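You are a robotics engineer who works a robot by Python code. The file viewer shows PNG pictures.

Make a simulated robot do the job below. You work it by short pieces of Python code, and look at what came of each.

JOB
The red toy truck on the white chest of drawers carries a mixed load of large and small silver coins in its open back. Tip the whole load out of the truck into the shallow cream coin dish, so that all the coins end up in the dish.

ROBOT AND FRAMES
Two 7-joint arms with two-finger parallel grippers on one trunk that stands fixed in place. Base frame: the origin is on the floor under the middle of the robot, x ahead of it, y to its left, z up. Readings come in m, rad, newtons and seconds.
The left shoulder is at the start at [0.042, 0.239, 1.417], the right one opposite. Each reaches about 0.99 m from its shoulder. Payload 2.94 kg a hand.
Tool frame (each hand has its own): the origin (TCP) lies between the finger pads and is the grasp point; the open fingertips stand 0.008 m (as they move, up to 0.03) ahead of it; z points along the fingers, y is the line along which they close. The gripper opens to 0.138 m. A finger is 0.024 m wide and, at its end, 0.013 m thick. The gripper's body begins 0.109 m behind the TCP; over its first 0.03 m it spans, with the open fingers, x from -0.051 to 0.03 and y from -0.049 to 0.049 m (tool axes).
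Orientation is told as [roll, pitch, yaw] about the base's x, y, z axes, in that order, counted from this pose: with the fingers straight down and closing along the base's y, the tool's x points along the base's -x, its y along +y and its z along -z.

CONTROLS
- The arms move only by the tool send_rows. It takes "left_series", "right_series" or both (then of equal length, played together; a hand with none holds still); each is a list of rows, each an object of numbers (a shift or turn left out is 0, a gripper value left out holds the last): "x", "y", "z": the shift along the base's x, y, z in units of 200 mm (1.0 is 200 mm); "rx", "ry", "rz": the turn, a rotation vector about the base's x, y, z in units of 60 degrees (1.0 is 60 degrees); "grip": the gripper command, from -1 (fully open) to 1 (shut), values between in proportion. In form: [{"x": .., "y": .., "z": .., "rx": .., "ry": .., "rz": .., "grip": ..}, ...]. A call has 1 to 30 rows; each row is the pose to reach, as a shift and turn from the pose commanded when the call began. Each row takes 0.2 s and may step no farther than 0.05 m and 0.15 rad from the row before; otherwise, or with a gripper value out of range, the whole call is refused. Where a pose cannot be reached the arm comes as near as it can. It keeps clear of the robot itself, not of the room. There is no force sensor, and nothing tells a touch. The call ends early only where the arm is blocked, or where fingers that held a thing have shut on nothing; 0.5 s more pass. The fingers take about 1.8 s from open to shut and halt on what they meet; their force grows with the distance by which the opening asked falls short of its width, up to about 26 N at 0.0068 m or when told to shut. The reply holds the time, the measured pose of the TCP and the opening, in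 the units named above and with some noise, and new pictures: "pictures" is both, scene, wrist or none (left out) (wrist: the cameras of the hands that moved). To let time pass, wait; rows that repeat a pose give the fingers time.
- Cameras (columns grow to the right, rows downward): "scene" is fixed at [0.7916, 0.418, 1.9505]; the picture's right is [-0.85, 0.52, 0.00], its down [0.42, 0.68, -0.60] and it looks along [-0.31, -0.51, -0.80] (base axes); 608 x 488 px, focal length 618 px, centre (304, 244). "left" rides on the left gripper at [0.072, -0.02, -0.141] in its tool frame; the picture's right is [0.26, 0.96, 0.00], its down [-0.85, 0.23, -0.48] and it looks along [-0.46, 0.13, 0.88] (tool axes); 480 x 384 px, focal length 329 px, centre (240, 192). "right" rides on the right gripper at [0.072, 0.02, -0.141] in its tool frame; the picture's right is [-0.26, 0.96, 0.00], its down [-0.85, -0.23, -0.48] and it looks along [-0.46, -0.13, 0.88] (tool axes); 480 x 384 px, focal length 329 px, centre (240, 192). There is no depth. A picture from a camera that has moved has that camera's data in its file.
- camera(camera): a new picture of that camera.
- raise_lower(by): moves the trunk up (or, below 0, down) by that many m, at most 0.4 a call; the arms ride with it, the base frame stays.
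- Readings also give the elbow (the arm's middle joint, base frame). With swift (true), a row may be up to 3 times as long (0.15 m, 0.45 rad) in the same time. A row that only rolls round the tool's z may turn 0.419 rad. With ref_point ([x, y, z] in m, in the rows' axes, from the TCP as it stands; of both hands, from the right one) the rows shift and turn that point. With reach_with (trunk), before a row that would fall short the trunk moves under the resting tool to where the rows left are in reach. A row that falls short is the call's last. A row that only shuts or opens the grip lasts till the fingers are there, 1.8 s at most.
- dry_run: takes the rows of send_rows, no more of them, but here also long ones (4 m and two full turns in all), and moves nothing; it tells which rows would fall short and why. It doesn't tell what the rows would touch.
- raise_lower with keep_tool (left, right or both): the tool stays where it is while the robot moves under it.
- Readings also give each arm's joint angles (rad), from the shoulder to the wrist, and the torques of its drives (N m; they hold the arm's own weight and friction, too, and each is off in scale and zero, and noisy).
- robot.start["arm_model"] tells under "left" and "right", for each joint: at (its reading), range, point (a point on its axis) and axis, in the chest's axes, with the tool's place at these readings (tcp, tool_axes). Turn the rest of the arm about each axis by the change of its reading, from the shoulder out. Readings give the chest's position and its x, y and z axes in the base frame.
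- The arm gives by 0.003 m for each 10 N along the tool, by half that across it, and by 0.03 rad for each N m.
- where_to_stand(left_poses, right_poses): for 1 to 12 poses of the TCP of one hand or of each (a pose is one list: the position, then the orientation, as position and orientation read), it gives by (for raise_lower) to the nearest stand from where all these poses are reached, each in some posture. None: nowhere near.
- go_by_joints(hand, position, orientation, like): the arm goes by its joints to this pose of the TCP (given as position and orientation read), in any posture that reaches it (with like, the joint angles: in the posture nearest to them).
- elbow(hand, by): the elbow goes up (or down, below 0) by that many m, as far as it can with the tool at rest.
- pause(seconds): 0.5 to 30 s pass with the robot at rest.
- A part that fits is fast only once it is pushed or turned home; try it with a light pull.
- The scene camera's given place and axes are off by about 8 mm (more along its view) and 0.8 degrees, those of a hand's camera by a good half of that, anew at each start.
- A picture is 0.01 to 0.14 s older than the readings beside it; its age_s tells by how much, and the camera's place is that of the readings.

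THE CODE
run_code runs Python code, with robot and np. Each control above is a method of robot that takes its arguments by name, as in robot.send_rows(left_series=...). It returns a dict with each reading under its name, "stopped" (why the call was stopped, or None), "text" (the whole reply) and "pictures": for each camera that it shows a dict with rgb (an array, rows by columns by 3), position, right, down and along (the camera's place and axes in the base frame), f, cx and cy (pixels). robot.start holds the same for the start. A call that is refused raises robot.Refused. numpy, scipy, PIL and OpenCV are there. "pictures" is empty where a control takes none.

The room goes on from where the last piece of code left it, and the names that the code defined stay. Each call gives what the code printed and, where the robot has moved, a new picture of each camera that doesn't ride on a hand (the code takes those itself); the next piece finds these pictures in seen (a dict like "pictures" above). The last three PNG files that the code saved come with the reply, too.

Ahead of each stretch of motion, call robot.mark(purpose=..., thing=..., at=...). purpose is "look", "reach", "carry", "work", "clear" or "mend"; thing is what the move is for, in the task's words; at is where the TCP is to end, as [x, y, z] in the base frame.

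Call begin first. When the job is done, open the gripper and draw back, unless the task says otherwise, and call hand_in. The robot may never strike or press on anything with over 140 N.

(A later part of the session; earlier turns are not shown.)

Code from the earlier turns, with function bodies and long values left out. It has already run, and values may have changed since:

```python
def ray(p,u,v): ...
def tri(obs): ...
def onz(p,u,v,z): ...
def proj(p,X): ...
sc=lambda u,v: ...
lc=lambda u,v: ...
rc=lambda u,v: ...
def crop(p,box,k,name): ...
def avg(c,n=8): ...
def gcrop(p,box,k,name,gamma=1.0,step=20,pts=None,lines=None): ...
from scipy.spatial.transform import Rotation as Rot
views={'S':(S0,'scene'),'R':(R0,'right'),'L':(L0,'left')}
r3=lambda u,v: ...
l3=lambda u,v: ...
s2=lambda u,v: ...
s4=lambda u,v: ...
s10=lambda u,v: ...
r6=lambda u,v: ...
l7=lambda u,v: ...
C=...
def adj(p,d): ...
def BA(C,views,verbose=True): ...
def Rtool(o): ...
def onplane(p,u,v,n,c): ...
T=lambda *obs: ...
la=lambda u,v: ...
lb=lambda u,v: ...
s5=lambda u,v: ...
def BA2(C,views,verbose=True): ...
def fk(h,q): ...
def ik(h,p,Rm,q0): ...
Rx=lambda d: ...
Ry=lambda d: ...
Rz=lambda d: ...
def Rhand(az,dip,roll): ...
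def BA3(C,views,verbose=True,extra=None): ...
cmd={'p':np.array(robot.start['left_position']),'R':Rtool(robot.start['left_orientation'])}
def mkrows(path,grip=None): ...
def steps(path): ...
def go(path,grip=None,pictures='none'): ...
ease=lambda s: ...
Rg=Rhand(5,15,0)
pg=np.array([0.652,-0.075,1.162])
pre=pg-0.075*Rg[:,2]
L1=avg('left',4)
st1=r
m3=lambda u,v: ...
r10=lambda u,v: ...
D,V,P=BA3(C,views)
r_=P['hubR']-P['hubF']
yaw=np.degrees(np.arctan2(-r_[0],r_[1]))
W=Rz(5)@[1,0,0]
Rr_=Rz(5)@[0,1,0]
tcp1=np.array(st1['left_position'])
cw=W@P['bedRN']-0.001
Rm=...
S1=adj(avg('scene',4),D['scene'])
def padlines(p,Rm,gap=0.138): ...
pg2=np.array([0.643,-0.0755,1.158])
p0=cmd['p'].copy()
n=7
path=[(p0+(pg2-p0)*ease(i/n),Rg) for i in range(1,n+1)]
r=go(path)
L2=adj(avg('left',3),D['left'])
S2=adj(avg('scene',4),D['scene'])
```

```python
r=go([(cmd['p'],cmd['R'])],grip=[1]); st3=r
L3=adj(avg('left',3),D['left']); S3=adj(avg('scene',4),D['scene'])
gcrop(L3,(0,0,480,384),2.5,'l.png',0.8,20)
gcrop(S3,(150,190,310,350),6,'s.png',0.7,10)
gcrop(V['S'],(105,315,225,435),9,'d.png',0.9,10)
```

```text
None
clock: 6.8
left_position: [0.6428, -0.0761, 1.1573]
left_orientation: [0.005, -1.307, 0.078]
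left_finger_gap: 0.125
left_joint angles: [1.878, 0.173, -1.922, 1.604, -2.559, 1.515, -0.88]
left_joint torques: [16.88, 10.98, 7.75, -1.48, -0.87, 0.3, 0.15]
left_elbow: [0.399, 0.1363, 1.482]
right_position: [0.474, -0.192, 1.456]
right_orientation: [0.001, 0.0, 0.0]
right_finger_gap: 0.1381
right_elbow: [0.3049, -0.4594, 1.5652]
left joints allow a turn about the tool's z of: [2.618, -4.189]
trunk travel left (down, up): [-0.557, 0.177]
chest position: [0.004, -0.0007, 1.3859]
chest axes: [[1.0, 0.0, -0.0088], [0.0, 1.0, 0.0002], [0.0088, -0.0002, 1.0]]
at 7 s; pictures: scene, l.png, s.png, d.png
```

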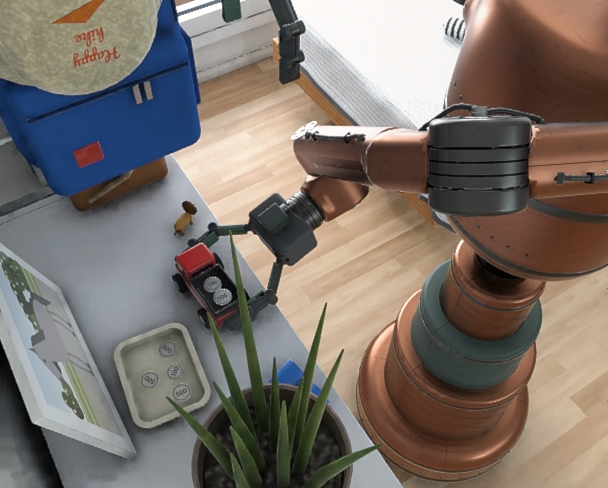

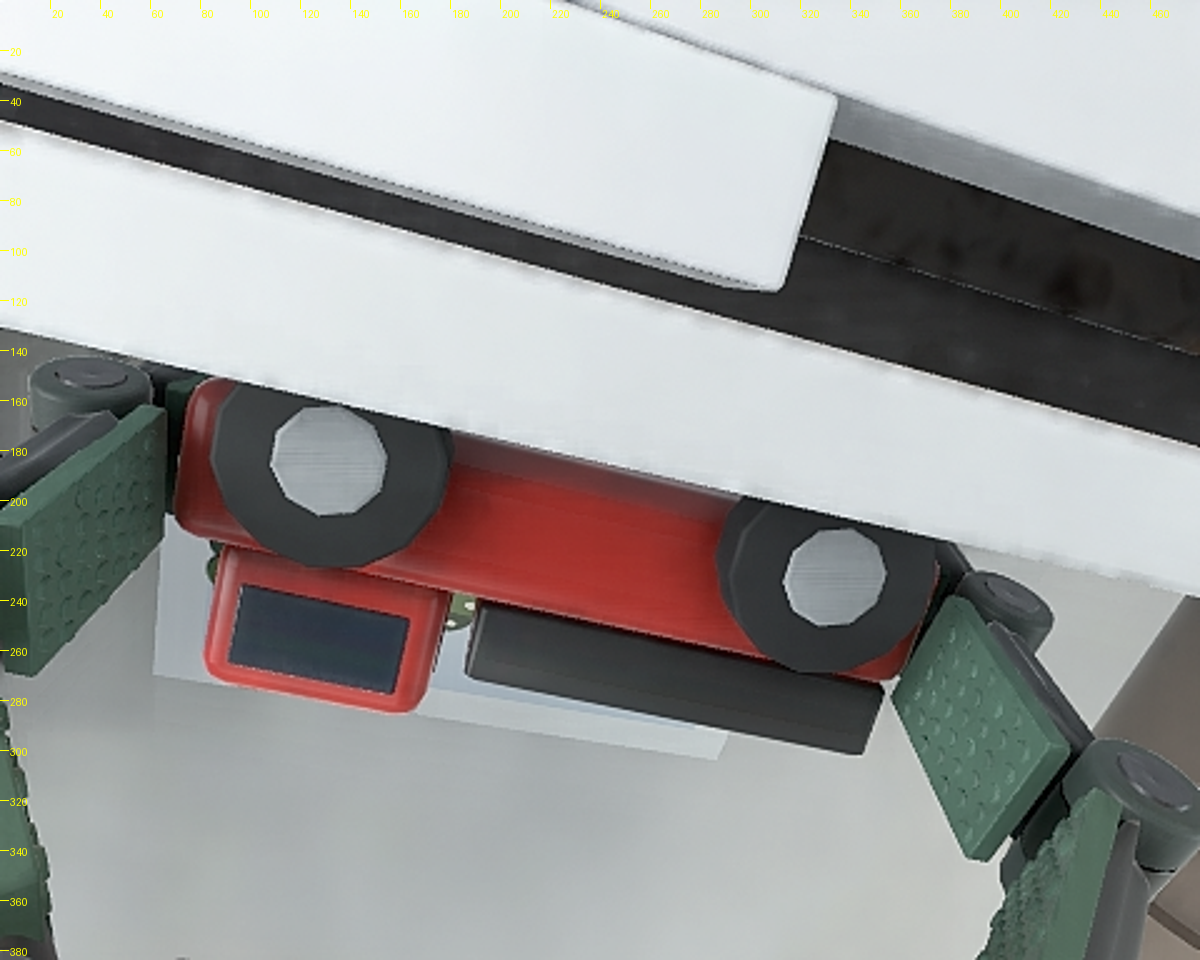

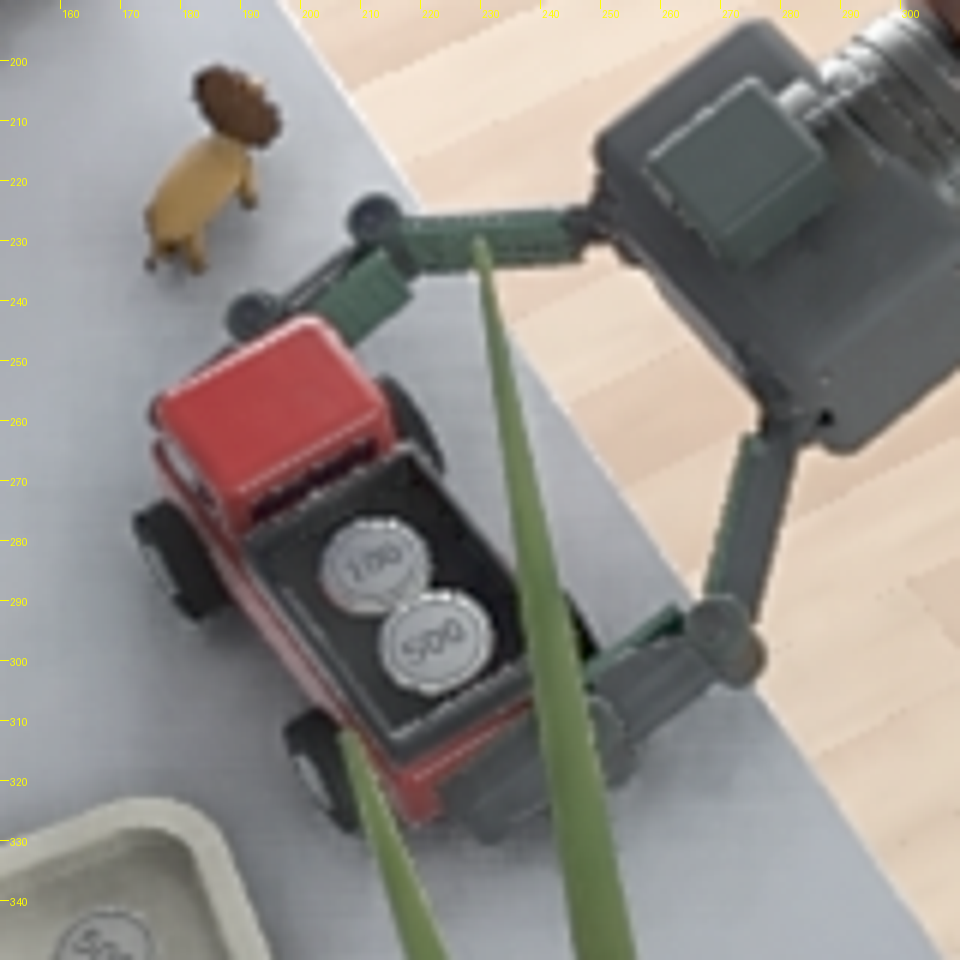

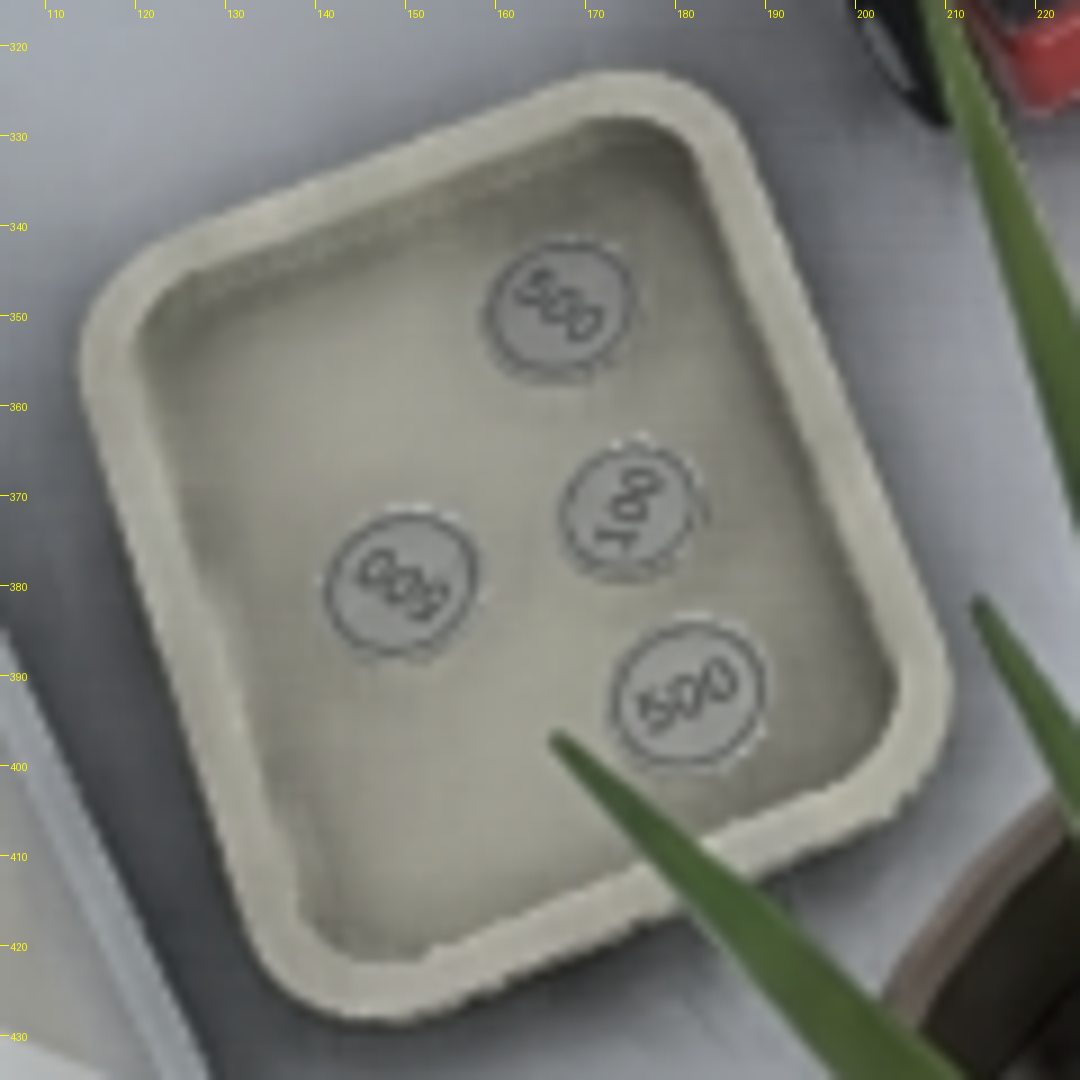

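```python
print('rim',onplane(V['L1'],1126/3,487/3,[1,0,0],0.73))
zr=1.155
dd=lambda u,v:onz(V['S'],105+u/9,315+v/9,zr)
out=[dd(*a) for a in [(170,232),(560,83),(745,140),(940,630),(880,820),(460,1010),(245,935),(85,410)]]
inn=[dd(*a) for a in [(200,270),(570,125),(695,165),(890,660),(840,780),(440,955),(295,905),(140,380)]]
print(np.array(out)); print(np.array(inn))
dc=np.mean(out,0); e=(out[3]-out[2])+(out[6]-out[7]); daz=np.degrees(np.arctan2(e[1],e[0])); print(dc,daz)
Rd=Rz(daz-90)
print((np.array(out)-dc)@Rd); print((np.array(inn)-dc)@Rd)
print('frame top',tri([(V['L1'],848/3,806/3),(V['S'],68/2,848/2)]), P['hf1'],P['hf4'],P['eye'],P['ear'])
for nm,(u,v) in dict(hubF=(329,460),hubR=(835,577)).items(): print(nm,onz(L3,u/2.5,v/2.5,1.15),onplane(L3,u/2.5,v/2.5,W,W@P['hubF']+0.001))
```

```text
rim [0.73   0.0827 1.1499]
[[ 0.7869 -0.0622  1.155 ]
 [ 0.7232 -0.0542  1.155 ]
 [ 0.7023 -0.0291  1.155 ]
 [ 0.7133  0.062   1.155 ]
 [ 0.7344  0.0841  1.155 ]
 [ 0.7991  0.0777  1.155 ]
 [ 0.8213  0.0508  1.155 ]
 [ 0.8099 -0.0404  1.155 ]]
[[ 0.7854 -0.0535  1.155 ]
 [ 0.725  -0.0463  1.155 ]
 [ 0.711  -0.0292  1.155 ]
 [ 0.7219  0.0623  1.155 ]
 [ 0.7367  0.0754  1.155 ]
 [ 0.7983  0.0686  1.155 ]
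 [ 0.8133  0.0505  1.155 ]
 [ 0.8007 -0.0407  1.155 ]]
[0.7613 0.0111 1.155 ] 82.99493006993757
[[ 0.0343 -0.0696  0.    ]
 [-0.0299 -0.0694  0.    ]
 [-0.0537 -0.0471  0.    ]
 [-0.0539  0.0447  0.    ]
 [-0.0356  0.0692  0.    ]
 [ 0.0294  0.0707  0.    ]
 [ 0.0547  0.0467  0.    ]
 [ 0.0545 -0.0452  0.    ]]
[[ 0.0318 -0.0612  0.    ]
 [-0.029  -0.0614  0.    ]
 [-0.045  -0.0461  0.    ]
 [-0.0454  0.046   0.    ]
 [-0.0323  0.0608  0.    ]
 [ 0.0297  0.0616  0.    ]
 [ 0.0468  0.0455  0.    ]
 [ 0.0454 -0.0466  0.    ]]
frame top (array([0.8964, 0.0952, 1.3549]), [0.0007, 0.0007]) [ 0.8407 -0.1193  1.1694] [ 0.8409 -0.0326  1.1694] [ 0.8752 -0.0023  1.2959] [ 0.8805 -0.0084  1.3227]
hubF [ 0.6064 -0.1168  1.15  ] [ 0.6088 -0.1171  1.1507]
hubR [ 0.6004 -0.0423  1.15  ] [ 0.6022 -0.0413  1.1505]
at 7 s; pictures: none, as the robot has not moved
```

```python
import itertools
c0=np.array([0.6405,-0.0775,1.157]); Rtr=Rz(5); tg=np.array(st3['left_position'])
def t2tool(X): return (c0+np.atleast_2d(X)@Rtr.T-tg)@Rg
def box(a,b,n=6): return np.array(list(itertools.product(*[np.linspace(x,y,n) for x,y in zip(a,b)])))
ang=np.linspace(0,2*np.pi,16,endpoint=False)
wheels=np.array([[w,r0+0.016*np.cos(a),-0.007+0.016*np.sin(a)] for w in(-.038,-.026,.026,.038) for r0 in(-.038,.038) for a in ang])
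parts={'truck':t2tool(np.vstack([box([-.025,-.062,-.013],[.025,.062,.013]),box([-.024,-.012,.013],[.024,.060,.028]),box([-.023,-.055,.013],[.023,-.015,.039]),wheels])),
'fing':np.vstack([box([-.012,s*.0625,-.07],[.012,s*.077,.014]) for s in(1,-1)]+[np.array([[x,s*(.0735+.0095*np.cos(a)),z0+.0095*np.sin(a)] for x in(-.015,.015) for z0 in(-.030,-.068) for a in ang]) for s in(1,-1)]),
'body':box([-.051,-.052,-.19],[.035,.052,-.109]),
'cam':np.array([.072,-.02,-.148])+0.032*Rot.random(100,random_state=0).apply([1,0,0])}
def clear(p,Rm):
    o={}
    for k,Q in parts.items():
        X=p+Q@Rm.T; d=np.abs((X-dc)@Rd)
        h=np.where(X[:,0]>0.56,1.135,0.)
        h=np.where((d[:,0]<.059)&(d[:,1]<.075),1.154,h); h=np.where((d[:,0]<.038)&(d[:,1]<.053),1.143,h)
        o[k]=(X[:,2]-h).min()
    X=p+np.vstack(list(parts.values()))@Rm.T
    o['frame']=(0.833+(X[:,2]-1.144)*0.27-X[:,0]).min()
    o['pot']=(np.linalg.norm(X[:,:2]-[0.72,0.233],axis=1)-0.087).min()
    o['lion']=(np.linalg.norm(X-[0.62,-0.21,1.155],axis=1)-0.035).min()
    o['bino']=(np.linalg.norm(X-[0.625,0.125,1.15],axis=1)-0.055).min()
    return {k:round(float(v),3) for k,v in o.items()}
nest=t2tool([0.006,0.046,0.027])[0]; lip=t2tool([0.02,0.058,0.027])[0]; ut=Rg.T@[0,0,1]
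from scipy.interpolate import PchipInterpolator as PI
zn=PI([0,30,60,80,100,120,145],[1.240,1.216,1.196,1.188,1.183,1.178,1.178])
def pour(roll):
    Rm=Rhand(-10,20,roll); return np.array([0.760,-0.012,float(zn(roll))])-Rm@nest,Rm
for ro in [0,15,30,45,60,70,80,90,100,110,120,135,145]:
    p,Rm=pour(ro); print(ro,p,'tilt',round(np.degrees(np.arccos((Rm@ut)[2]))),'lip',p+Rm@lip,clear(p,Rm))
def bez(Ps,s):
    Ps=[np.array(x,float) for x in Ps]
    while len(Ps)>1: Ps=[a*(1-s)+b*s for a,b in zip(Ps,Ps[1:])]
    return Ps[0]
pe=pour(0)[0]; n=14; carry=[]
for i in range(1,n+1):
    s=ease(i/n); k=ease(np.clip((s-0.25)/0.75,0,1))
    carry.append((bez([pg2,pg2+[0,0,0.06],[0.67,-0.07,1.228],pe],s),Rhand(5-15*k,15+5*k,0)))
    print(carry[-1][0],clear(*carry[-1]))
print(steps(carry))
print(robot.dry_run(left_series=mkrows(carry+[pour(x) for x in range(10,146,15)]))['text'])
```

```text
0 [ 0.7464 -0.0551  1.2137] tilt 5 lip [ 0.7758 -0.0026  1.2388] {'truck': 0.04, 'fing': 0.055, 'body': 0.083, 'cam': 0.03, 'frame': 0.058, 'pot': 0.109, 'lion': 0.082, 'bino': 0.074}
15 [ 0.7497 -0.0612  1.2129] tilt 15 lip [ 0.7748 -0.0019  1.2232] {'truck': 0.031, 'fing': 0.035, 'body': 0.071, 'cam': 0.036, 'frame': 0.056, 'pot': 0.114, 'lion': 0.085, 'bino': 0.072}
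30 [ 0.7539 -0.0639  1.2141] tilt 29 lip [ 0.7737 -0.002   1.2087] {'truck': 0.022, 'fing': 0.018, 'body': 0.063, 'cam': 0.049, 'frame': 0.054, 'pot': 0.12, 'lion': 0.073, 'bino': 0.075}
45 [ 0.7587 -0.0631  1.216 ] tilt 43 lip [ 0.7724 -0.003   1.1949] {'truck': 0.012, 'fing': 0.006, 'body': 0.06, 'cam': 0.066, 'frame': 0.052, 'pot': 0.125, 'lion': 0.069, 'bino': 0.077}
60 [ 0.7639 -0.0589  1.2187] tilt 57 lip [ 0.7712 -0.0047  1.1833] {'truck': 0.008, 'fing': -0.0, 'body': 0.062, 'cam': 0.086, 'frame': 0.05, 'pot': 0.123, 'lion': 0.077, 'bino': 0.079}
70 [ 0.7673 -0.0543  1.2213] tilt 66 lip [ 0.7704 -0.0062  1.1775] {'truck': 0.008, 'fing': -0.001, 'body': 0.066, 'cam': 0.1, 'frame': 0.047, 'pot': 0.123, 'lion': 0.088, 'bino': 0.073}
80 [ 0.7706 -0.0485  1.2239] tilt 76 lip [ 0.7697 -0.008   1.1729] {'truck': 0.004, 'fing': -0.008, 'body': 0.072, 'cam': 0.115, 'frame': 0.043, 'pot': 0.123, 'lion': 0.103, 'bino': 0.067}
90 [ 0.7736 -0.0415  1.2263] tilt 85 lip [ 0.7691 -0.0099  1.1695] {'truck': 0.007, 'fing': -0.005, 'body': 0.08, 'cam': 0.129, 'frame': 0.039, 'pot': 0.123, 'lion': 0.119, 'bino': 0.063}
100 [ 0.7764 -0.0337  1.2276] tilt 94 lip [ 0.7686 -0.012   1.1667] {'truck': 0.01, 'fing': -0.002, 'body': 0.073, 'cam': 0.142, 'frame': 0.035, 'pot': 0.107, 'lion': 0.136, 'bino': 0.06}
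110 [ 0.7787 -0.0252  1.2268] tilt 103 lip [ 0.7682 -0.0142  1.1635] {'truck': 0.012, 'fing': -0.001, 'body': 0.067, 'cam': 0.152, 'frame': 0.031, 'pot': 0.091, 'lion': 0.138, 'bino': 0.058}
120 [ 0.7806 -0.0164  1.2258] tilt 111 lip [ 0.7679 -0.0163  1.1619] {'truck': 0.015, 'fing': 0.001, 'body': 0.062, 'cam': 0.16, 'frame': 0.028, 'pot': 0.078, 'lion': 0.137, 'bino': 0.057}
135 [ 0.7824 -0.003   1.2243] tilt 124 lip [ 0.7678 -0.0194  1.163 ] {'truck': 0.016, 'fing': 0.006, 'body': 0.058, 'cam': 0.169, 'frame': 0.024, 'pot': 0.062, 'lion': 0.14, 'bino': 0.056}
145 [0.7829 0.0057 1.2215] tilt 131 lip [ 0.7679 -0.0213  1.1641] {'truck': 0.017, 'fing': 0.012, 'body': 0.057, 'cam': 0.172, 'frame': 0.022, 'pot': 0.054, 'lion': 0.145, 'bino': 0.051}
[ 0.643  -0.0755  1.1606] {'truck': 0.002, 'fing': 0.01, 'body': 1.155, 'cam': 1.097, 'frame': 0.149, 'pot': 0.153, 'lion': 0.014, 'bino': 0.068}
[ 0.6433 -0.0754  1.1675] {'truck': 0.009, 'fing': 0.017, 'body': 1.162, 'cam': 1.104, 'frame': 0.151, 'pot': 0.153, 'lion': 0.014, 'bino': 0.068}
[ 0.6442 -0.0753  1.1772] {'truck': 0.019, 'fing': 0.027, 'body': 1.172, 'cam': 1.114, 'frame': 0.152, 'pot': 0.152, 'lion': 0.017, 'bino': 0.069}
[ 0.6464 -0.0748  1.188 ] {'truck': 0.03, 'fing': 0.038, 'body': 1.182, 'cam': 1.125, 'frame': 0.153, 'pot': 0.151, 'lion': 0.021, 'bino': 0.07}
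[ 0.6504 -0.074   1.1984] {'truck': 0.04, 'fing': 0.048, 'body': 0.141, 'cam': 1.135, 'frame': 0.152, 'pot': 0.149, 'lion': 0.028, 'bino': 0.072}
[ 0.6569 -0.0727  1.2072] {'truck': 0.049, 'fing': 0.057, 'body': 0.134, 'cam': 1.145, 'frame': 0.149, 'pot': 0.147, 'lion': 0.035, 'bino': 0.073}
[ 0.6661 -0.0709  1.2137] {'truck': 0.036, 'fing': 0.063, 'body': 0.109, 'cam': 1.154, 'frame': 0.143, 'pot': 0.143, 'lion': 0.043, 'bino': 0.073}
[ 0.6778 -0.0686  1.2177] {'truck': 0.039, 'fing': 0.067, 'body': 0.082, 'cam': 1.161, 'frame': 0.133, 'pot': 0.139, 'lion': 0.051, 'bino': 0.073}
[ 0.6916 -0.0658  1.2194] {'truck': 0.041, 'fing': 0.05, 'body': 0.085, 'cam': 1.166, 'frame': 0.117, 'pot': 0.132, 'lion': 0.058, 'bino': 0.073}
[ 0.7066 -0.0629  1.2191] {'truck': 0.044, 'fing': 0.055, 'body': 0.087, 'cam': 0.039, 'frame': 0.101, 'pot': 0.125, 'lion': 0.066, 'bino': 0.071}
[ 0.7214 -0.06    1.2177] {'truck': 0.047, 'fing': 0.056, 'body': 0.086, 'cam': 0.035, 'frame': 0.085, 'pot': 0.12, 'lion': 0.073, 'bino': 0.071}
[ 0.7342 -0.0575  1.2159] {'truck': 0.041, 'fing': 0.055, 'body': 0.085, 'cam': 0.032, 'frame': 0.071, 'pot': 0.114, 'lion': 0.078, 'bino': 0.073}
[ 0.7431 -0.0557  1.2143] {'truck': 0.04, 'fing': 0.055, 'body': 0.084, 'cam': 0.03, 'frame': 0.061, 'pot': 0.11, 'lion': 0.081, 'bino': 0.075}
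[ 0.7464 -0.0551  1.2137] {'truck': 0.04, 'fing': 0.055, 'body': 0.083, 'cam': 0.03, 'frame': 0.058, 'pot': 0.109, 'lion': 0.082, 'bino': 0.074}
(np.float64(0.015281862723845305), 0.05618472061792209)
every row is in reach
at 7 s; pictures: scene
```

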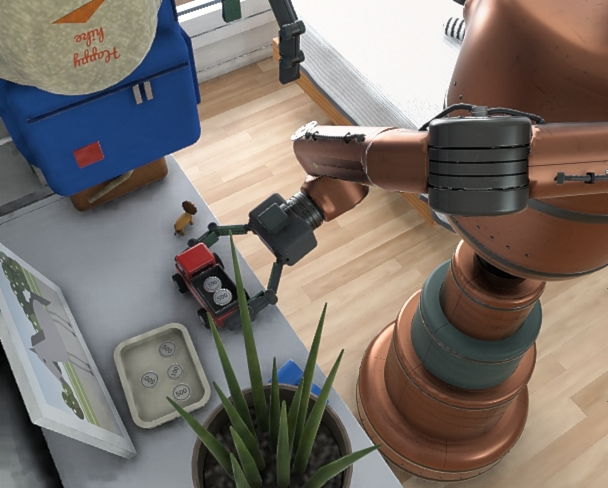

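```python
zn=PI([0,30,60,80,100,120,145],[1.240,1.218,1.201,1.194,1.188,1.182,1.180])
dipf=PI([0,70,110,145],[20,25,25,21])
yn=PI([0,70,100,145],[-0.006,-0.005,-0.010,-0.006])
def pour(roll):
    Rm=Rhand(-10,float(dipf(roll)),roll); return np.array([0.759,float(yn(roll)),float(zn(roll))])-Rm@nest,Rm
for ro in [0,15,30,45,60,70,80,90,100,110,120,135,145]:
    p,Rm=pour(ro); u_=Rm@ut; print(ro,p,'tilt',round(np.degrees(np.arccos(u_[2]))),'dir',round(np.degrees(np.arctan2(u_[1],u_[0]))),'lip',p+Rm@lip,clear(p,Rm))
pe=pour(0)[0]; n=11; carry=[]
for i in range(1,n+1):
    s=ease(i/n); k=ease(np.clip((s-0.25)/0.75,0,1))
    carry.append((bez([pg2,pg2+[0,0,0.06],[0.67,-0.07,1.228],pe],s),Rhand(5-15*k,15+5*k,0)))
print(steps(carry))
print(robot.dry_run(left_series=mkrows(carry+[pour(x) for x in range(10,146,15)]))['text'])
```

```text
0 [ 0.7454 -0.0491  1.2137] tilt 5 dir -10 lip [0.7748 0.0034 1.2388] {'truck': 0.04, 'fing': 0.055, 'body': 0.083, 'cam': 0.03, 'frame': 0.059, 'pot': 0.103, 'lion': 0.087, 'bino': 0.07}
15 [ 0.7483 -0.0546  1.2139] tilt 16 dir 57 lip [0.7737 0.0046 1.2237] {'truck': 0.033, 'fing': 0.036, 'body': 0.075, 'cam': 0.042, 'frame': 0.058, 'pot': 0.108, 'lion': 0.093, 'bino': 0.067}
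30 [ 0.7528 -0.0571  1.216 ] tilt 29 dir 69 lip [0.7723 0.0049 1.2101] {'truck': 0.028, 'fing': 0.022, 'body': 0.072, 'cam': 0.06, 'frame': 0.058, 'pot': 0.114, 'lion': 0.084, 'bino': 0.07}
45 [ 0.7585 -0.0563  1.219 ] tilt 43 dir 76 lip [0.7707 0.0041 1.1978] {'truck': 0.019, 'fing': 0.013, 'body': 0.073, 'cam': 0.08, 'frame': 0.057, 'pot': 0.119, 'lion': 0.083, 'bino': 0.074}
60 [ 0.7647 -0.0523  1.2226] tilt 57 dir 82 lip [0.7691 0.0025 1.1875] {'truck': 0.016, 'fing': 0.008, 'body': 0.077, 'cam': 0.101, 'frame': 0.049, 'pot': 0.116, 'lion': 0.092, 'bino': 0.076}
70 [ 0.7688 -0.0478  1.2257] tilt 66 dir 86 lip [0.7682 0.001  1.1824] {'truck': 0.014, 'fing': 0.007, 'body': 0.082, 'cam': 0.116, 'frame': 0.044, 'pot': 0.116, 'lion': 0.104, 'bino': 0.079}
80 [ 0.7726 -0.0433  1.2283] tilt 75 dir 90 lip [ 0.7674 -0.002   1.1781] {'truck': 0.013, 'fing': 0.009, 'body': 0.087, 'cam': 0.131, 'frame': 0.038, 'pot': 0.117, 'lion': 0.118, 'bino': 0.075}
90 [ 0.7761 -0.0388  1.2301] tilt 84 dir 94 lip [ 0.7667 -0.0064  1.1744] {'truck': 0.01, 'fing': 0.0, 'body': 0.094, 'cam': 0.144, 'frame': 0.033, 'pot': 0.12, 'lion': 0.133, 'bino': 0.072}
100 [ 0.7792 -0.0324  1.2307] tilt 92 dir 98 lip [ 0.7661 -0.0098  1.171 ] {'truck': 0.013, 'fing': 0.002, 'body': 0.087, 'cam': 0.156, 'frame': 0.029, 'pot': 0.105, 'lion': 0.144, 'bino': 0.069}
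110 [ 0.7817 -0.0239  1.2296] tilt 101 dir 102 lip [ 0.7657 -0.0118  1.1675] {'truck': 0.014, 'fing': 0.003, 'body': 0.081, 'cam': 0.165, 'frame': 0.025, 'pot': 0.09, 'lion': 0.141, 'bino': 0.066}
120 [ 0.7833 -0.0146  1.228 ] tilt 109 dir 108 lip [ 0.7656 -0.0136  1.1653] {'truck': 0.017, 'fing': 0.004, 'body': 0.074, 'cam': 0.172, 'frame': 0.022, 'pot': 0.076, 'lion': 0.141, 'bino': 0.064}
135 [0.7835 0.0007 1.2257] tilt 122 dir 116 lip [ 0.7661 -0.0152  1.165 ] {'truck': 0.018, 'fing': 0.011, 'body': 0.065, 'cam': 0.176, 'frame': 0.021, 'pot': 0.058, 'lion': 0.145, 'bino': 0.059}
145 [0.7827 0.0115 1.2232] tilt 130 dir 123 lip [ 0.7666 -0.0152  1.166 ] {'truck': 0.019, 'fing': 0.017, 'body': 0.06, 'cam': 0.176, 'frame': 0.022, 'pot': 0.048, 'lion': 0.151, 'bino': 0.05}
(np.float64(0.019507711862659524), 0.07178256147517176)
every row is in reach
at 7 s; pictures: scene
```

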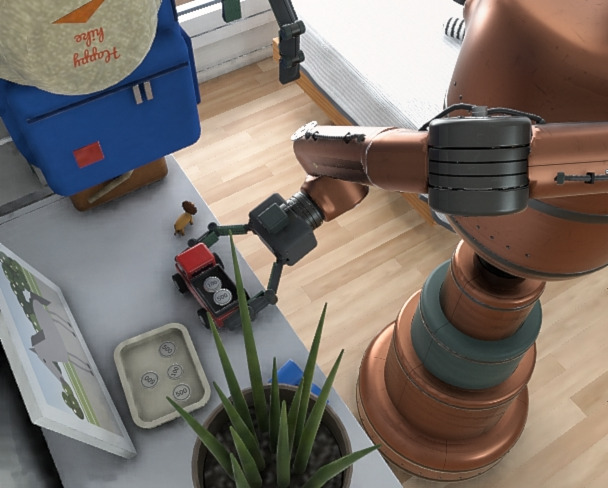

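```python
yn=PI([0,70,100,145],[-0.006,-0.001,-0.002,-0.002])
zn=PI([0,30,60,80,100,120,145],[1.240,1.219,1.203,1.196,1.190,1.184,1.181])
print([(ro,clear(*pour(ro))['fing']) for ro in range(40,146,10)])
robot.mark(purpose='carry',thing='red toy truck',at=pe.tolist())
r=go(carry); st4=r
L4=adj(avg('left',3),D['left']); S4=adj(avg('scene',4),D['scene']); R4=adj(avg('right',4),D['right'])
rim=[list(np.array(out+out[:1])-[0,0,0.002])]
gcrop(L4,(0,0,480,384),2.5,'l.png',0.8,20,lines=rim)
gcrop(S4,(80,230,280,440),5,'s.png',0.7,10)
gcrop(R4,(280,110,480,290),5,'r.png',0.7,10)
```

```text
[(40, 0.017), (50, 0.012), (60, 0.01), (70, 0.009), (80, 0.011), (90, 0.013), (100, 0.006), (110, 0.008), (120, 0.011), (130, 0.013), (140, 0.019)]
None
clock: 9.5
left_position: [0.7435, -0.0497, 1.2121]
left_orientation: [0.003, -1.223, -0.179]
left_finger_gap: 0.125
left_joint angles: [1.929, 0.452, -1.948, 1.56, -2.635, 0.972, -1.087]
left_joint torques: [20.08, 10.82, 9.48, -3.95, -1.79, 0.7, 0.07]
left_elbow: [0.3978, 0.2304, 1.537]
right_position: [0.4742, -0.1918, 1.4564]
right_orientation: [0.001, 0.0, 0.0]
right_finger_gap: 0.1381
right_elbow: [0.3045, -0.4586, 1.5681]
left joints allow a turn about the tool's z of: [2.618, -4.712]
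trunk travel left (down, up): [-0.557, 0.177]
chest position: [0.0044, -0.0007, 1.3859]
chest axes: [[1.0, 0.0, -0.0091], [0.0, 1.0, 0.0001], [0.0091, -0.0001, 1.0]]
at 9 s; pictures: scene, l.png, s.png, r.png
```

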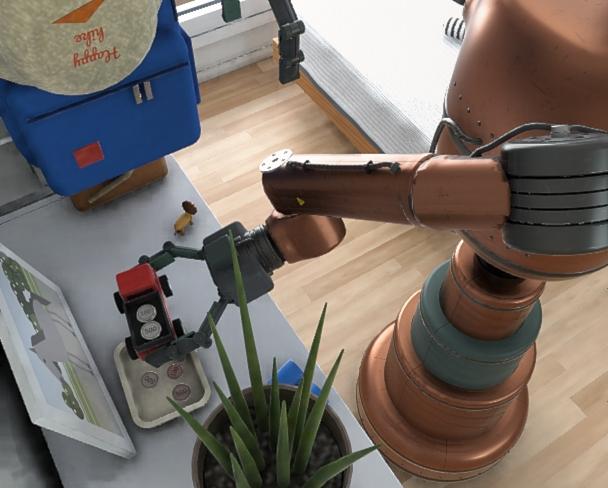

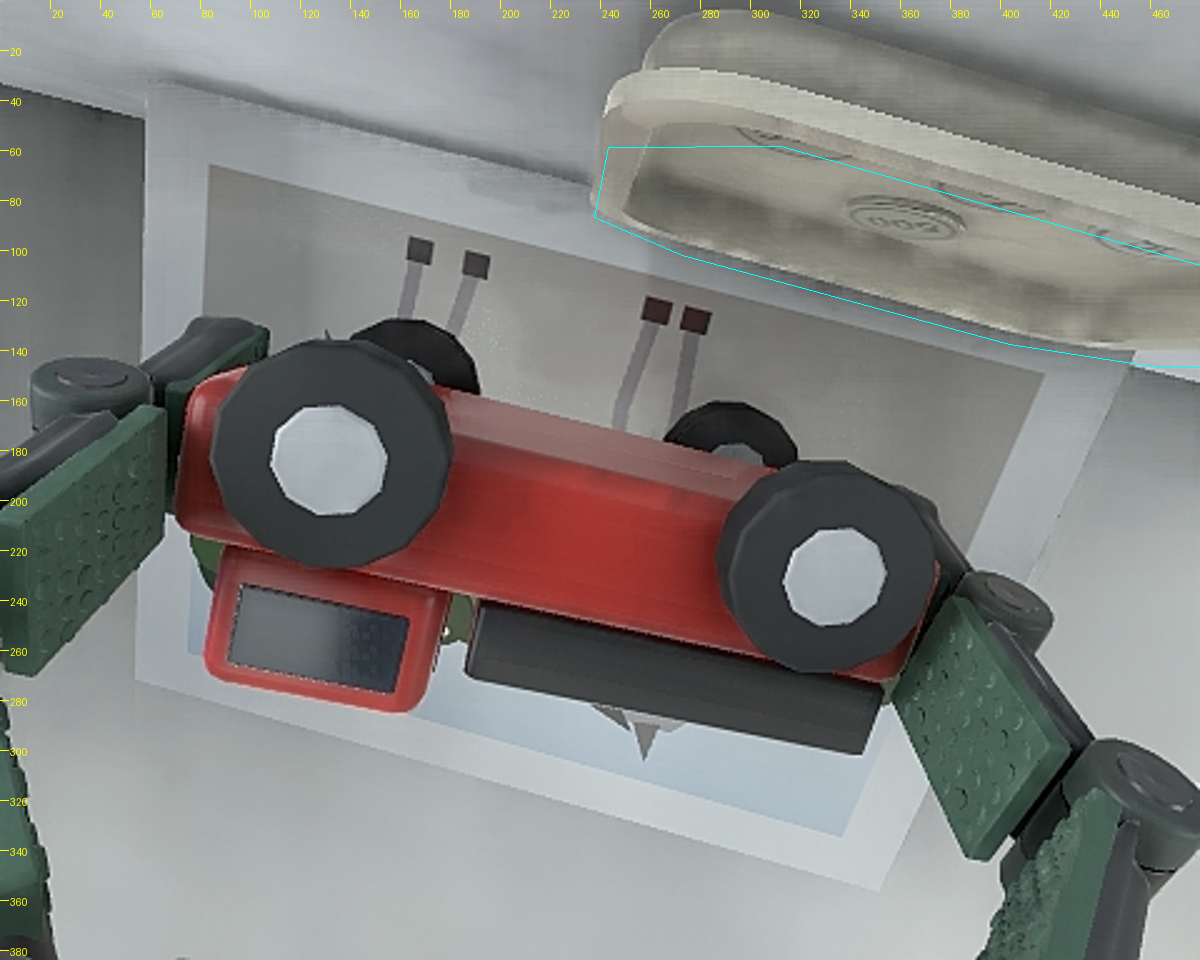

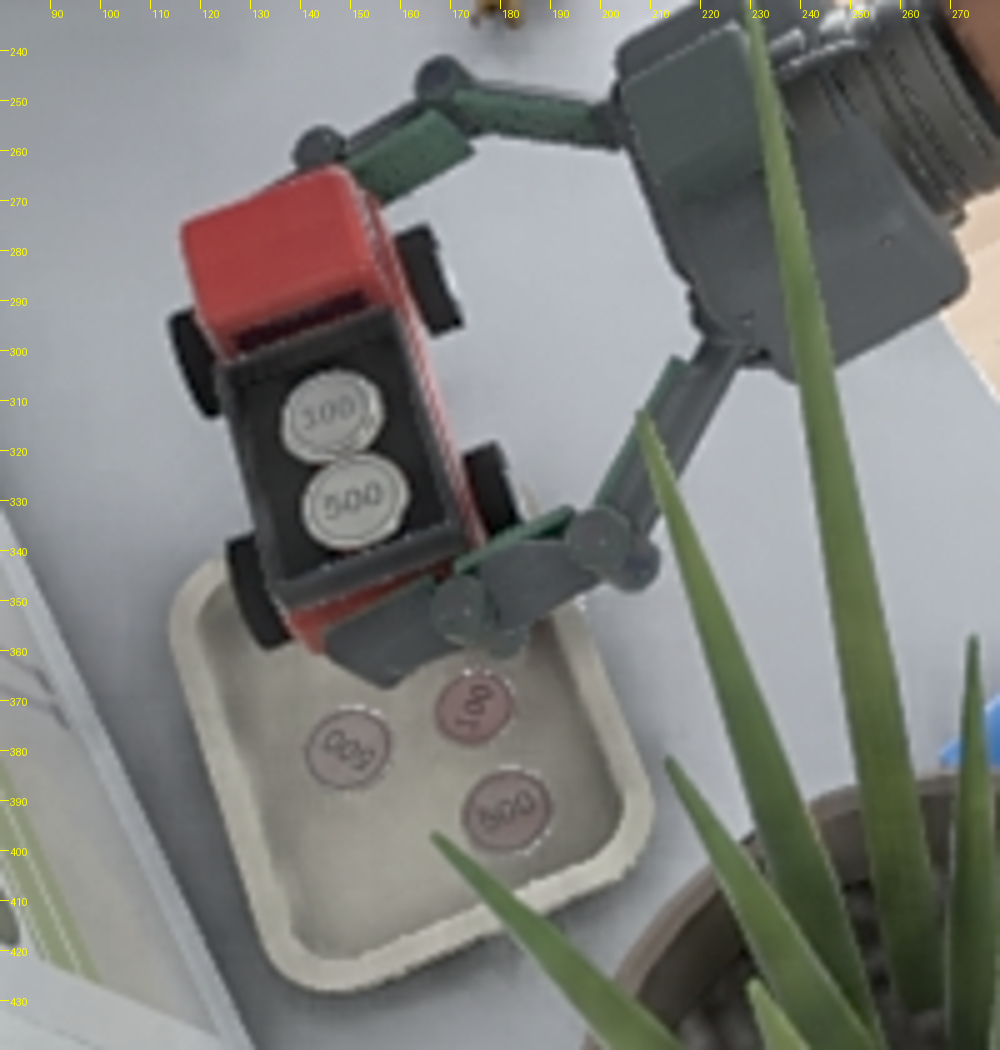

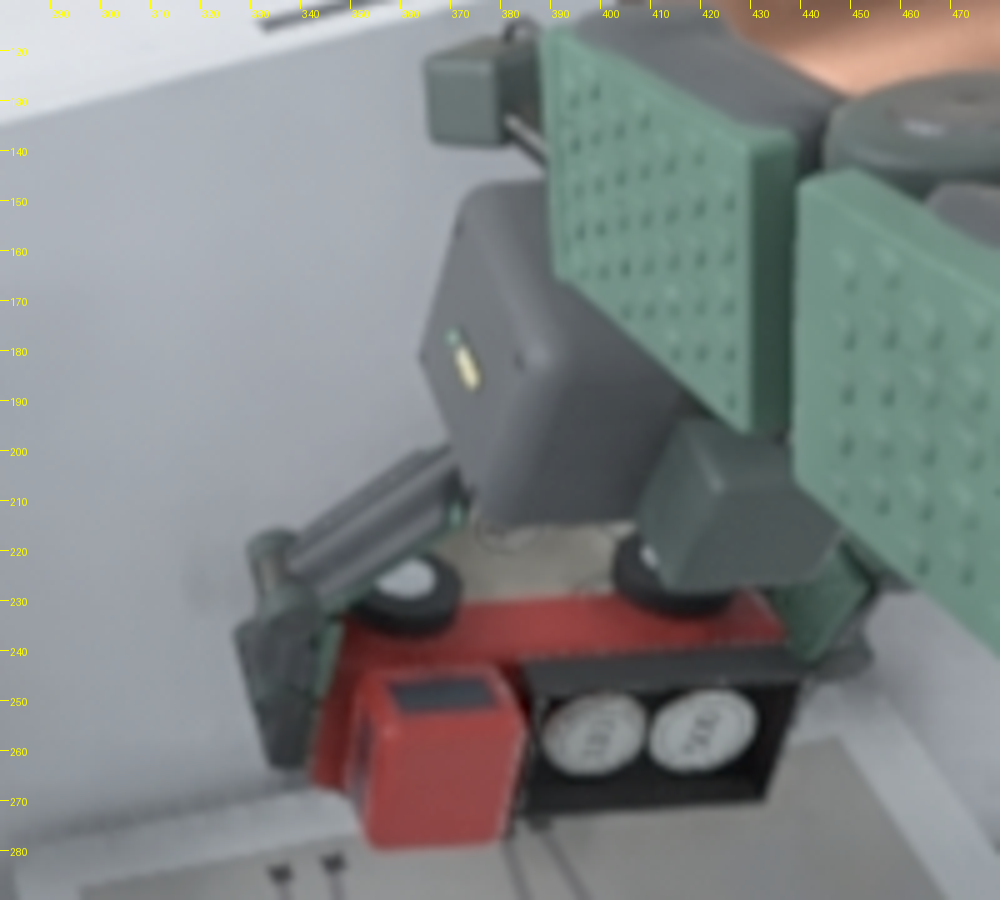

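```python
print(tri([(L4,905/2.5,223/2.5),(V['S'],*s4(278,838)[1:])]),tri([(L4,696/2.5,321/2.5),(V['L'],242/3,824/3),(V['R'],1163/3,824/3)]))
n=11; path=[pour(72*(0.6*ease(i/n)+0.4*i/n)) for i in range(1,n+1)]
print(steps(path))
if steps(path)[1]>0.149:
    n=12; path=[pour(72*(0.6*ease(i/n)+0.4*i/n)) for i in range(1,n+1)]
robot.mark(purpose='work',thing='coins from the red toy truck into the cream coin dish',at=pour(145)[0].tolist())
r=go(path); st5=r
L5=adj(avg('left',3),D['left']); S5=adj(avg('scene',4),D['scene']); R5=adj(avg('right',4),D['right'])
p5=np.array(r['left_position']); Rm5=Rtool(r['left_orientation']); N=p5+Rm5@nest; print(N)
vl=[[N,[N[0],N[1],1.139]]]
gcrop(L5,(0,0,480,384),2.5,'l.png',0.8,20,lines=vl)
gcrop(S5,(80,230,280,440),5,'s.png',0.7,10,lines=vl)
gcrop(R5,(300,140,480,340),5,'r.png',0.7,10,lines=vl)
```

```text
(array([0.7792, 0.0048, 1.1399]), [0.0009, 0.0009]) (array([ 0.8437, -0.0324,  1.1663]), [0.0008, 0.0012, 0.0008])
(np.float64(0.004488767967325655), 0.14865667966581997)
None
clock: 12.7
left_position: [0.769, -0.0416, 1.2282]
left_orientation: [-1.115, -0.286, 1.259]
left_finger_gap: 0.125
left_joint angles: [1.662, 0.578, -1.525, 1.47, -2.571, 0.986, -0.356]
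left_joint torques: [20.93, 8.59, 13.65, -1.36, -1.51, -0.12, 0.26]
left_elbow: [0.4131, 0.2982, 1.4623]
right_position: [0.4742, -0.1919, 1.4563]
right_orientation: [0.001, 0.002, 0.0]
right_finger_gap: 0.1381
right_elbow: [0.3045, -0.4586, 1.5681]
left joints allow a turn about the tool's z of: [3.665, -3.84]
trunk travel left (down, up): [-0.557, 0.177]
chest position: [0.0044, -0.0007, 1.3861]
chest axes: [[1.0, 0.0, -0.0091], [0.0, 1.0, 0.0002], [0.0091, -0.0002, 1.0]]
[0.7585 0.0002 1.1986]
at 13 s; pictures: scene, l.png, s.png, r.png
```

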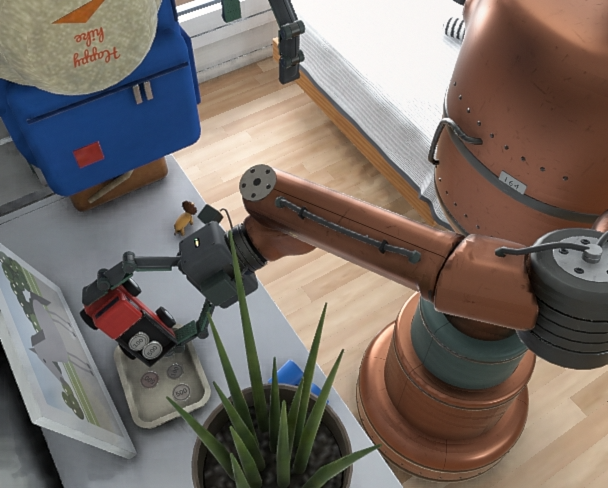

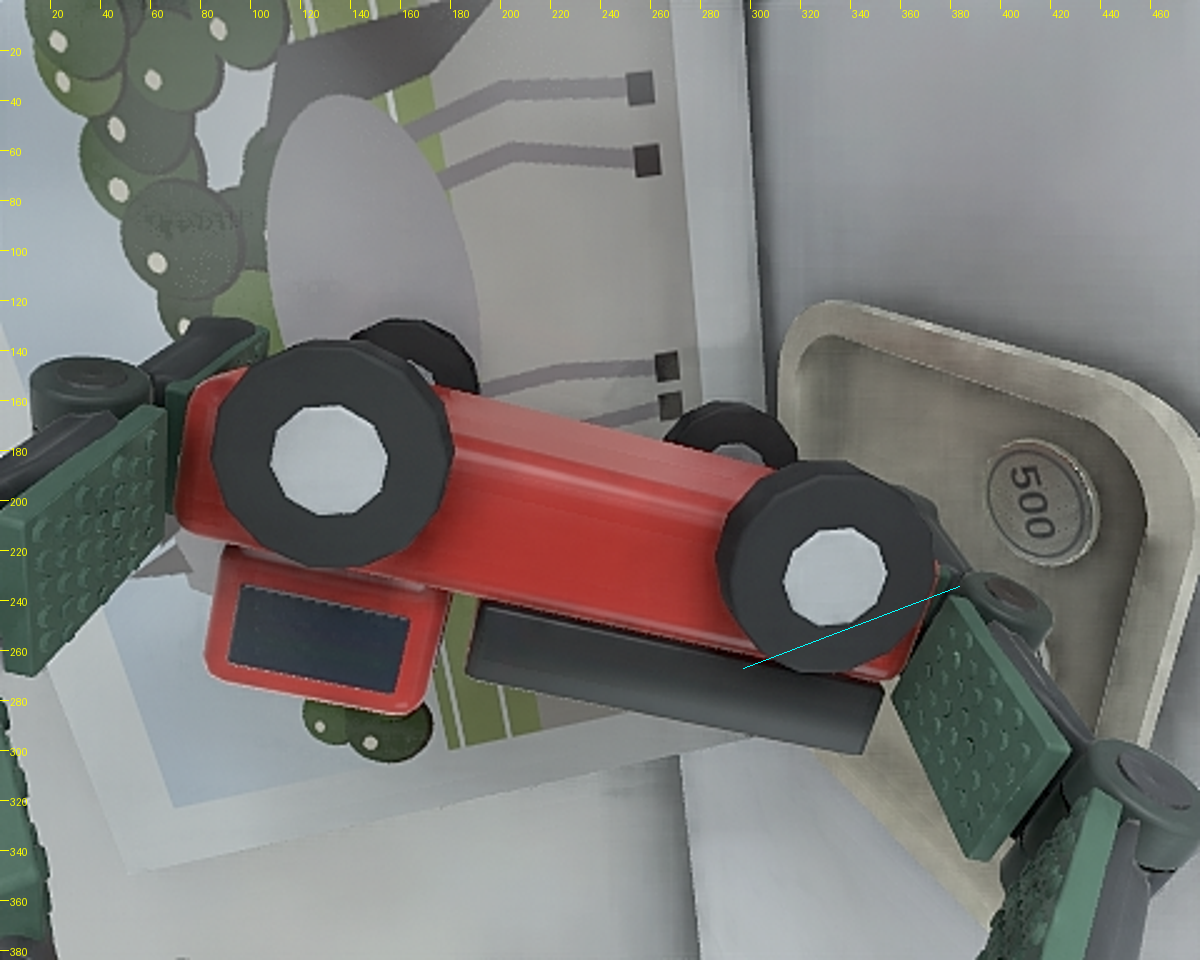

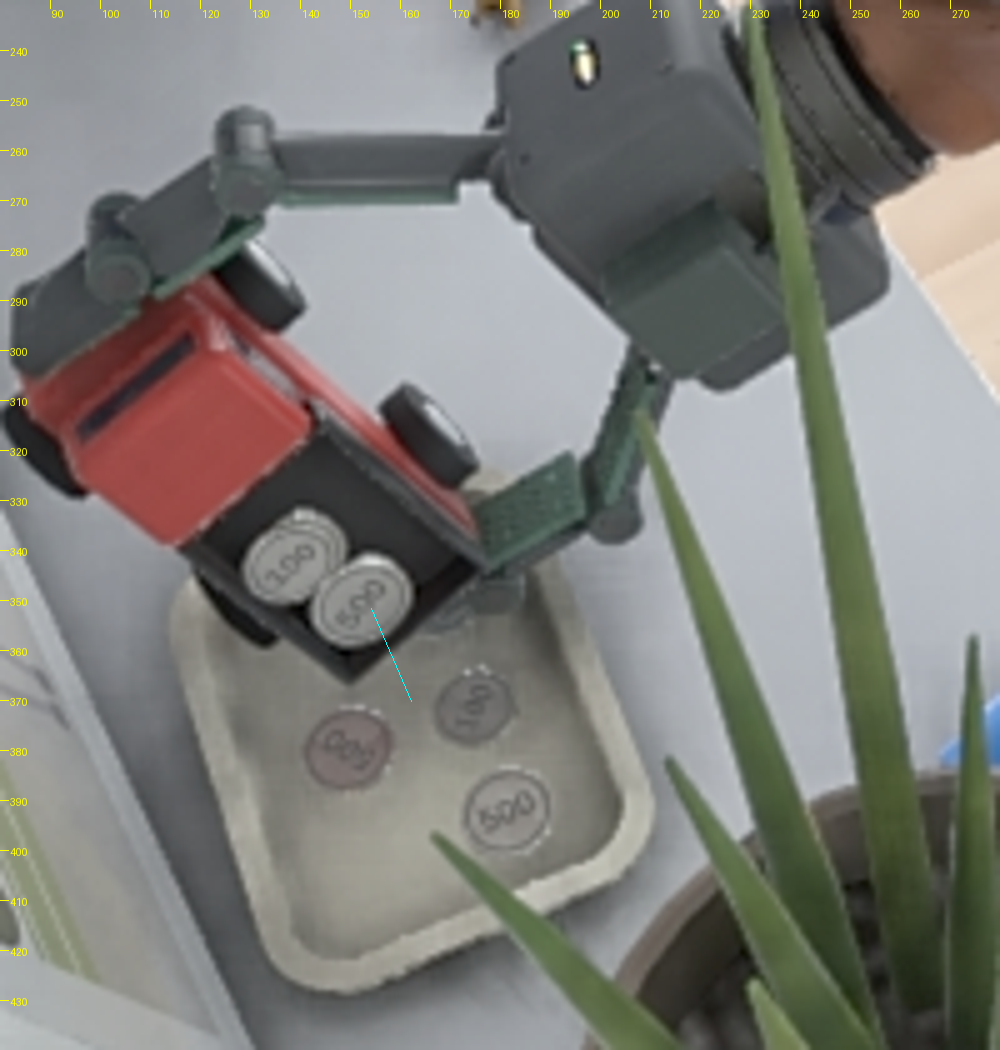

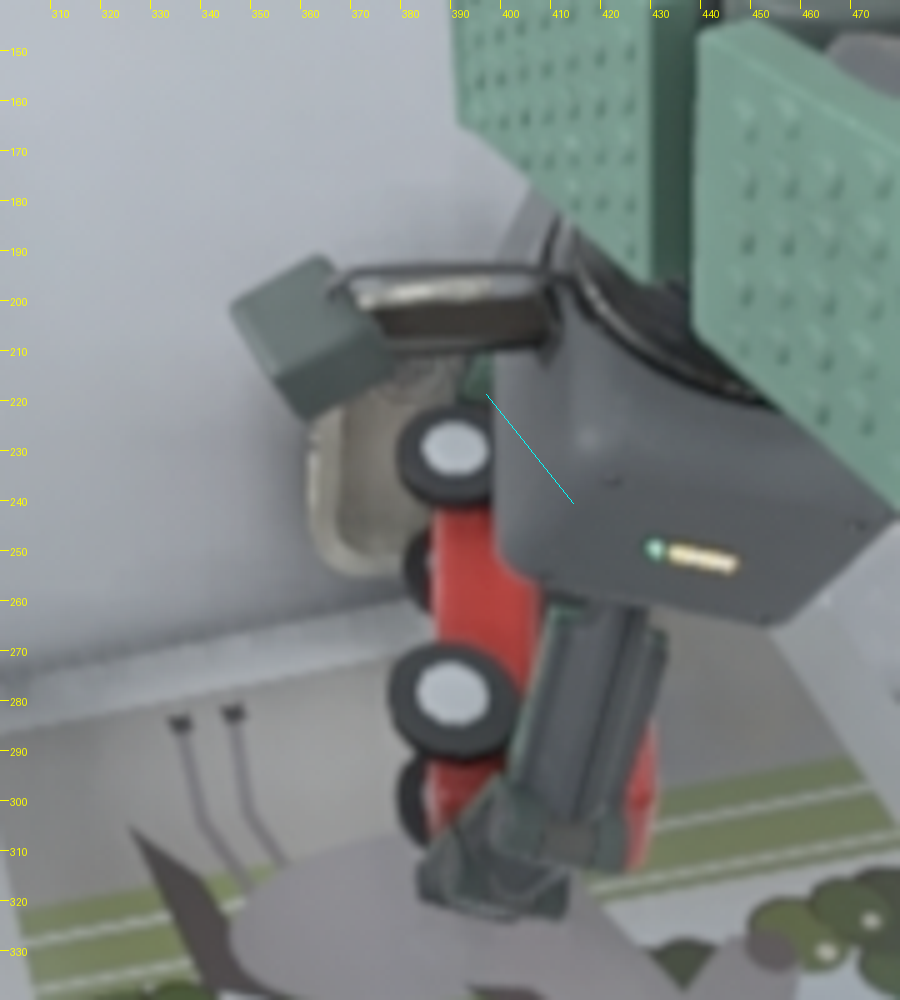

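```python
rollf=PI([0,3,16,22,24],[72,83,114,141,145])
def pour2(ro):
    p,Rm=pour(ro); k=ease(np.clip((ro-72)/18,0,1)); k2=ease(np.clip((ro-115)/30,0,1))
    return p+k*np.array([-0.002,-0.002,-0.004])+k2*np.array([0,0,0.007]),Rm
path=[pour2(float(rollf(i))) for i in range(1,25)]
print(steps(path))
r=go(path); st6=r
L6=adj(avg('left',3),D['left']); S6=adj(avg('scene',4),D['scene']); R6=adj(avg('right',4),D['right'])
gcrop(L6,(0,0,480,384),2.5,'l.png',0.8,20)
gcrop(S6,(70,250,270,460),5,'s.png',0.7,10)
gcrop(R6,(300,140,480,340),5,'r.png',0.7,10)
```

```text
(np.float64(0.004863009144614415), 0.09235293914841872)
None
clock: 17.9
left_position: [0.7808, 0.0141, 1.2271]
left_orientation: [-0.984, 0.871, 1.868]
left_finger_gap: 0.125
left_joint angles: [1.297, 0.665, -1.094, 1.58, -2.8, 1.045, 0.618]
left_joint torques: [20.77, 8.45, 15.07, 1.53, -1.41, -0.76, 0.19]
left_elbow: [0.3917, 0.3705, 1.3494]
right_position: [0.4742, -0.1917, 1.4563]
right_orientation: [0.001, 0.002, 0.0]
right_finger_gap: 0.1381
right_elbow: [0.308, -0.459, 1.5651]
left joints allow a turn about the tool's z of: [5.061, -2.618]
trunk travel left (down, up): [-0.557, 0.177]
chest position: [0.0044, -0.0006, 1.3856]
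chest axes: [[1.0, 0.0, -0.0092], [0.0, 1.0, 0.0001], [0.0092, -0.0001, 1.0]]
at 18 s; pictures: scene, l.png, s.png, r.png
```

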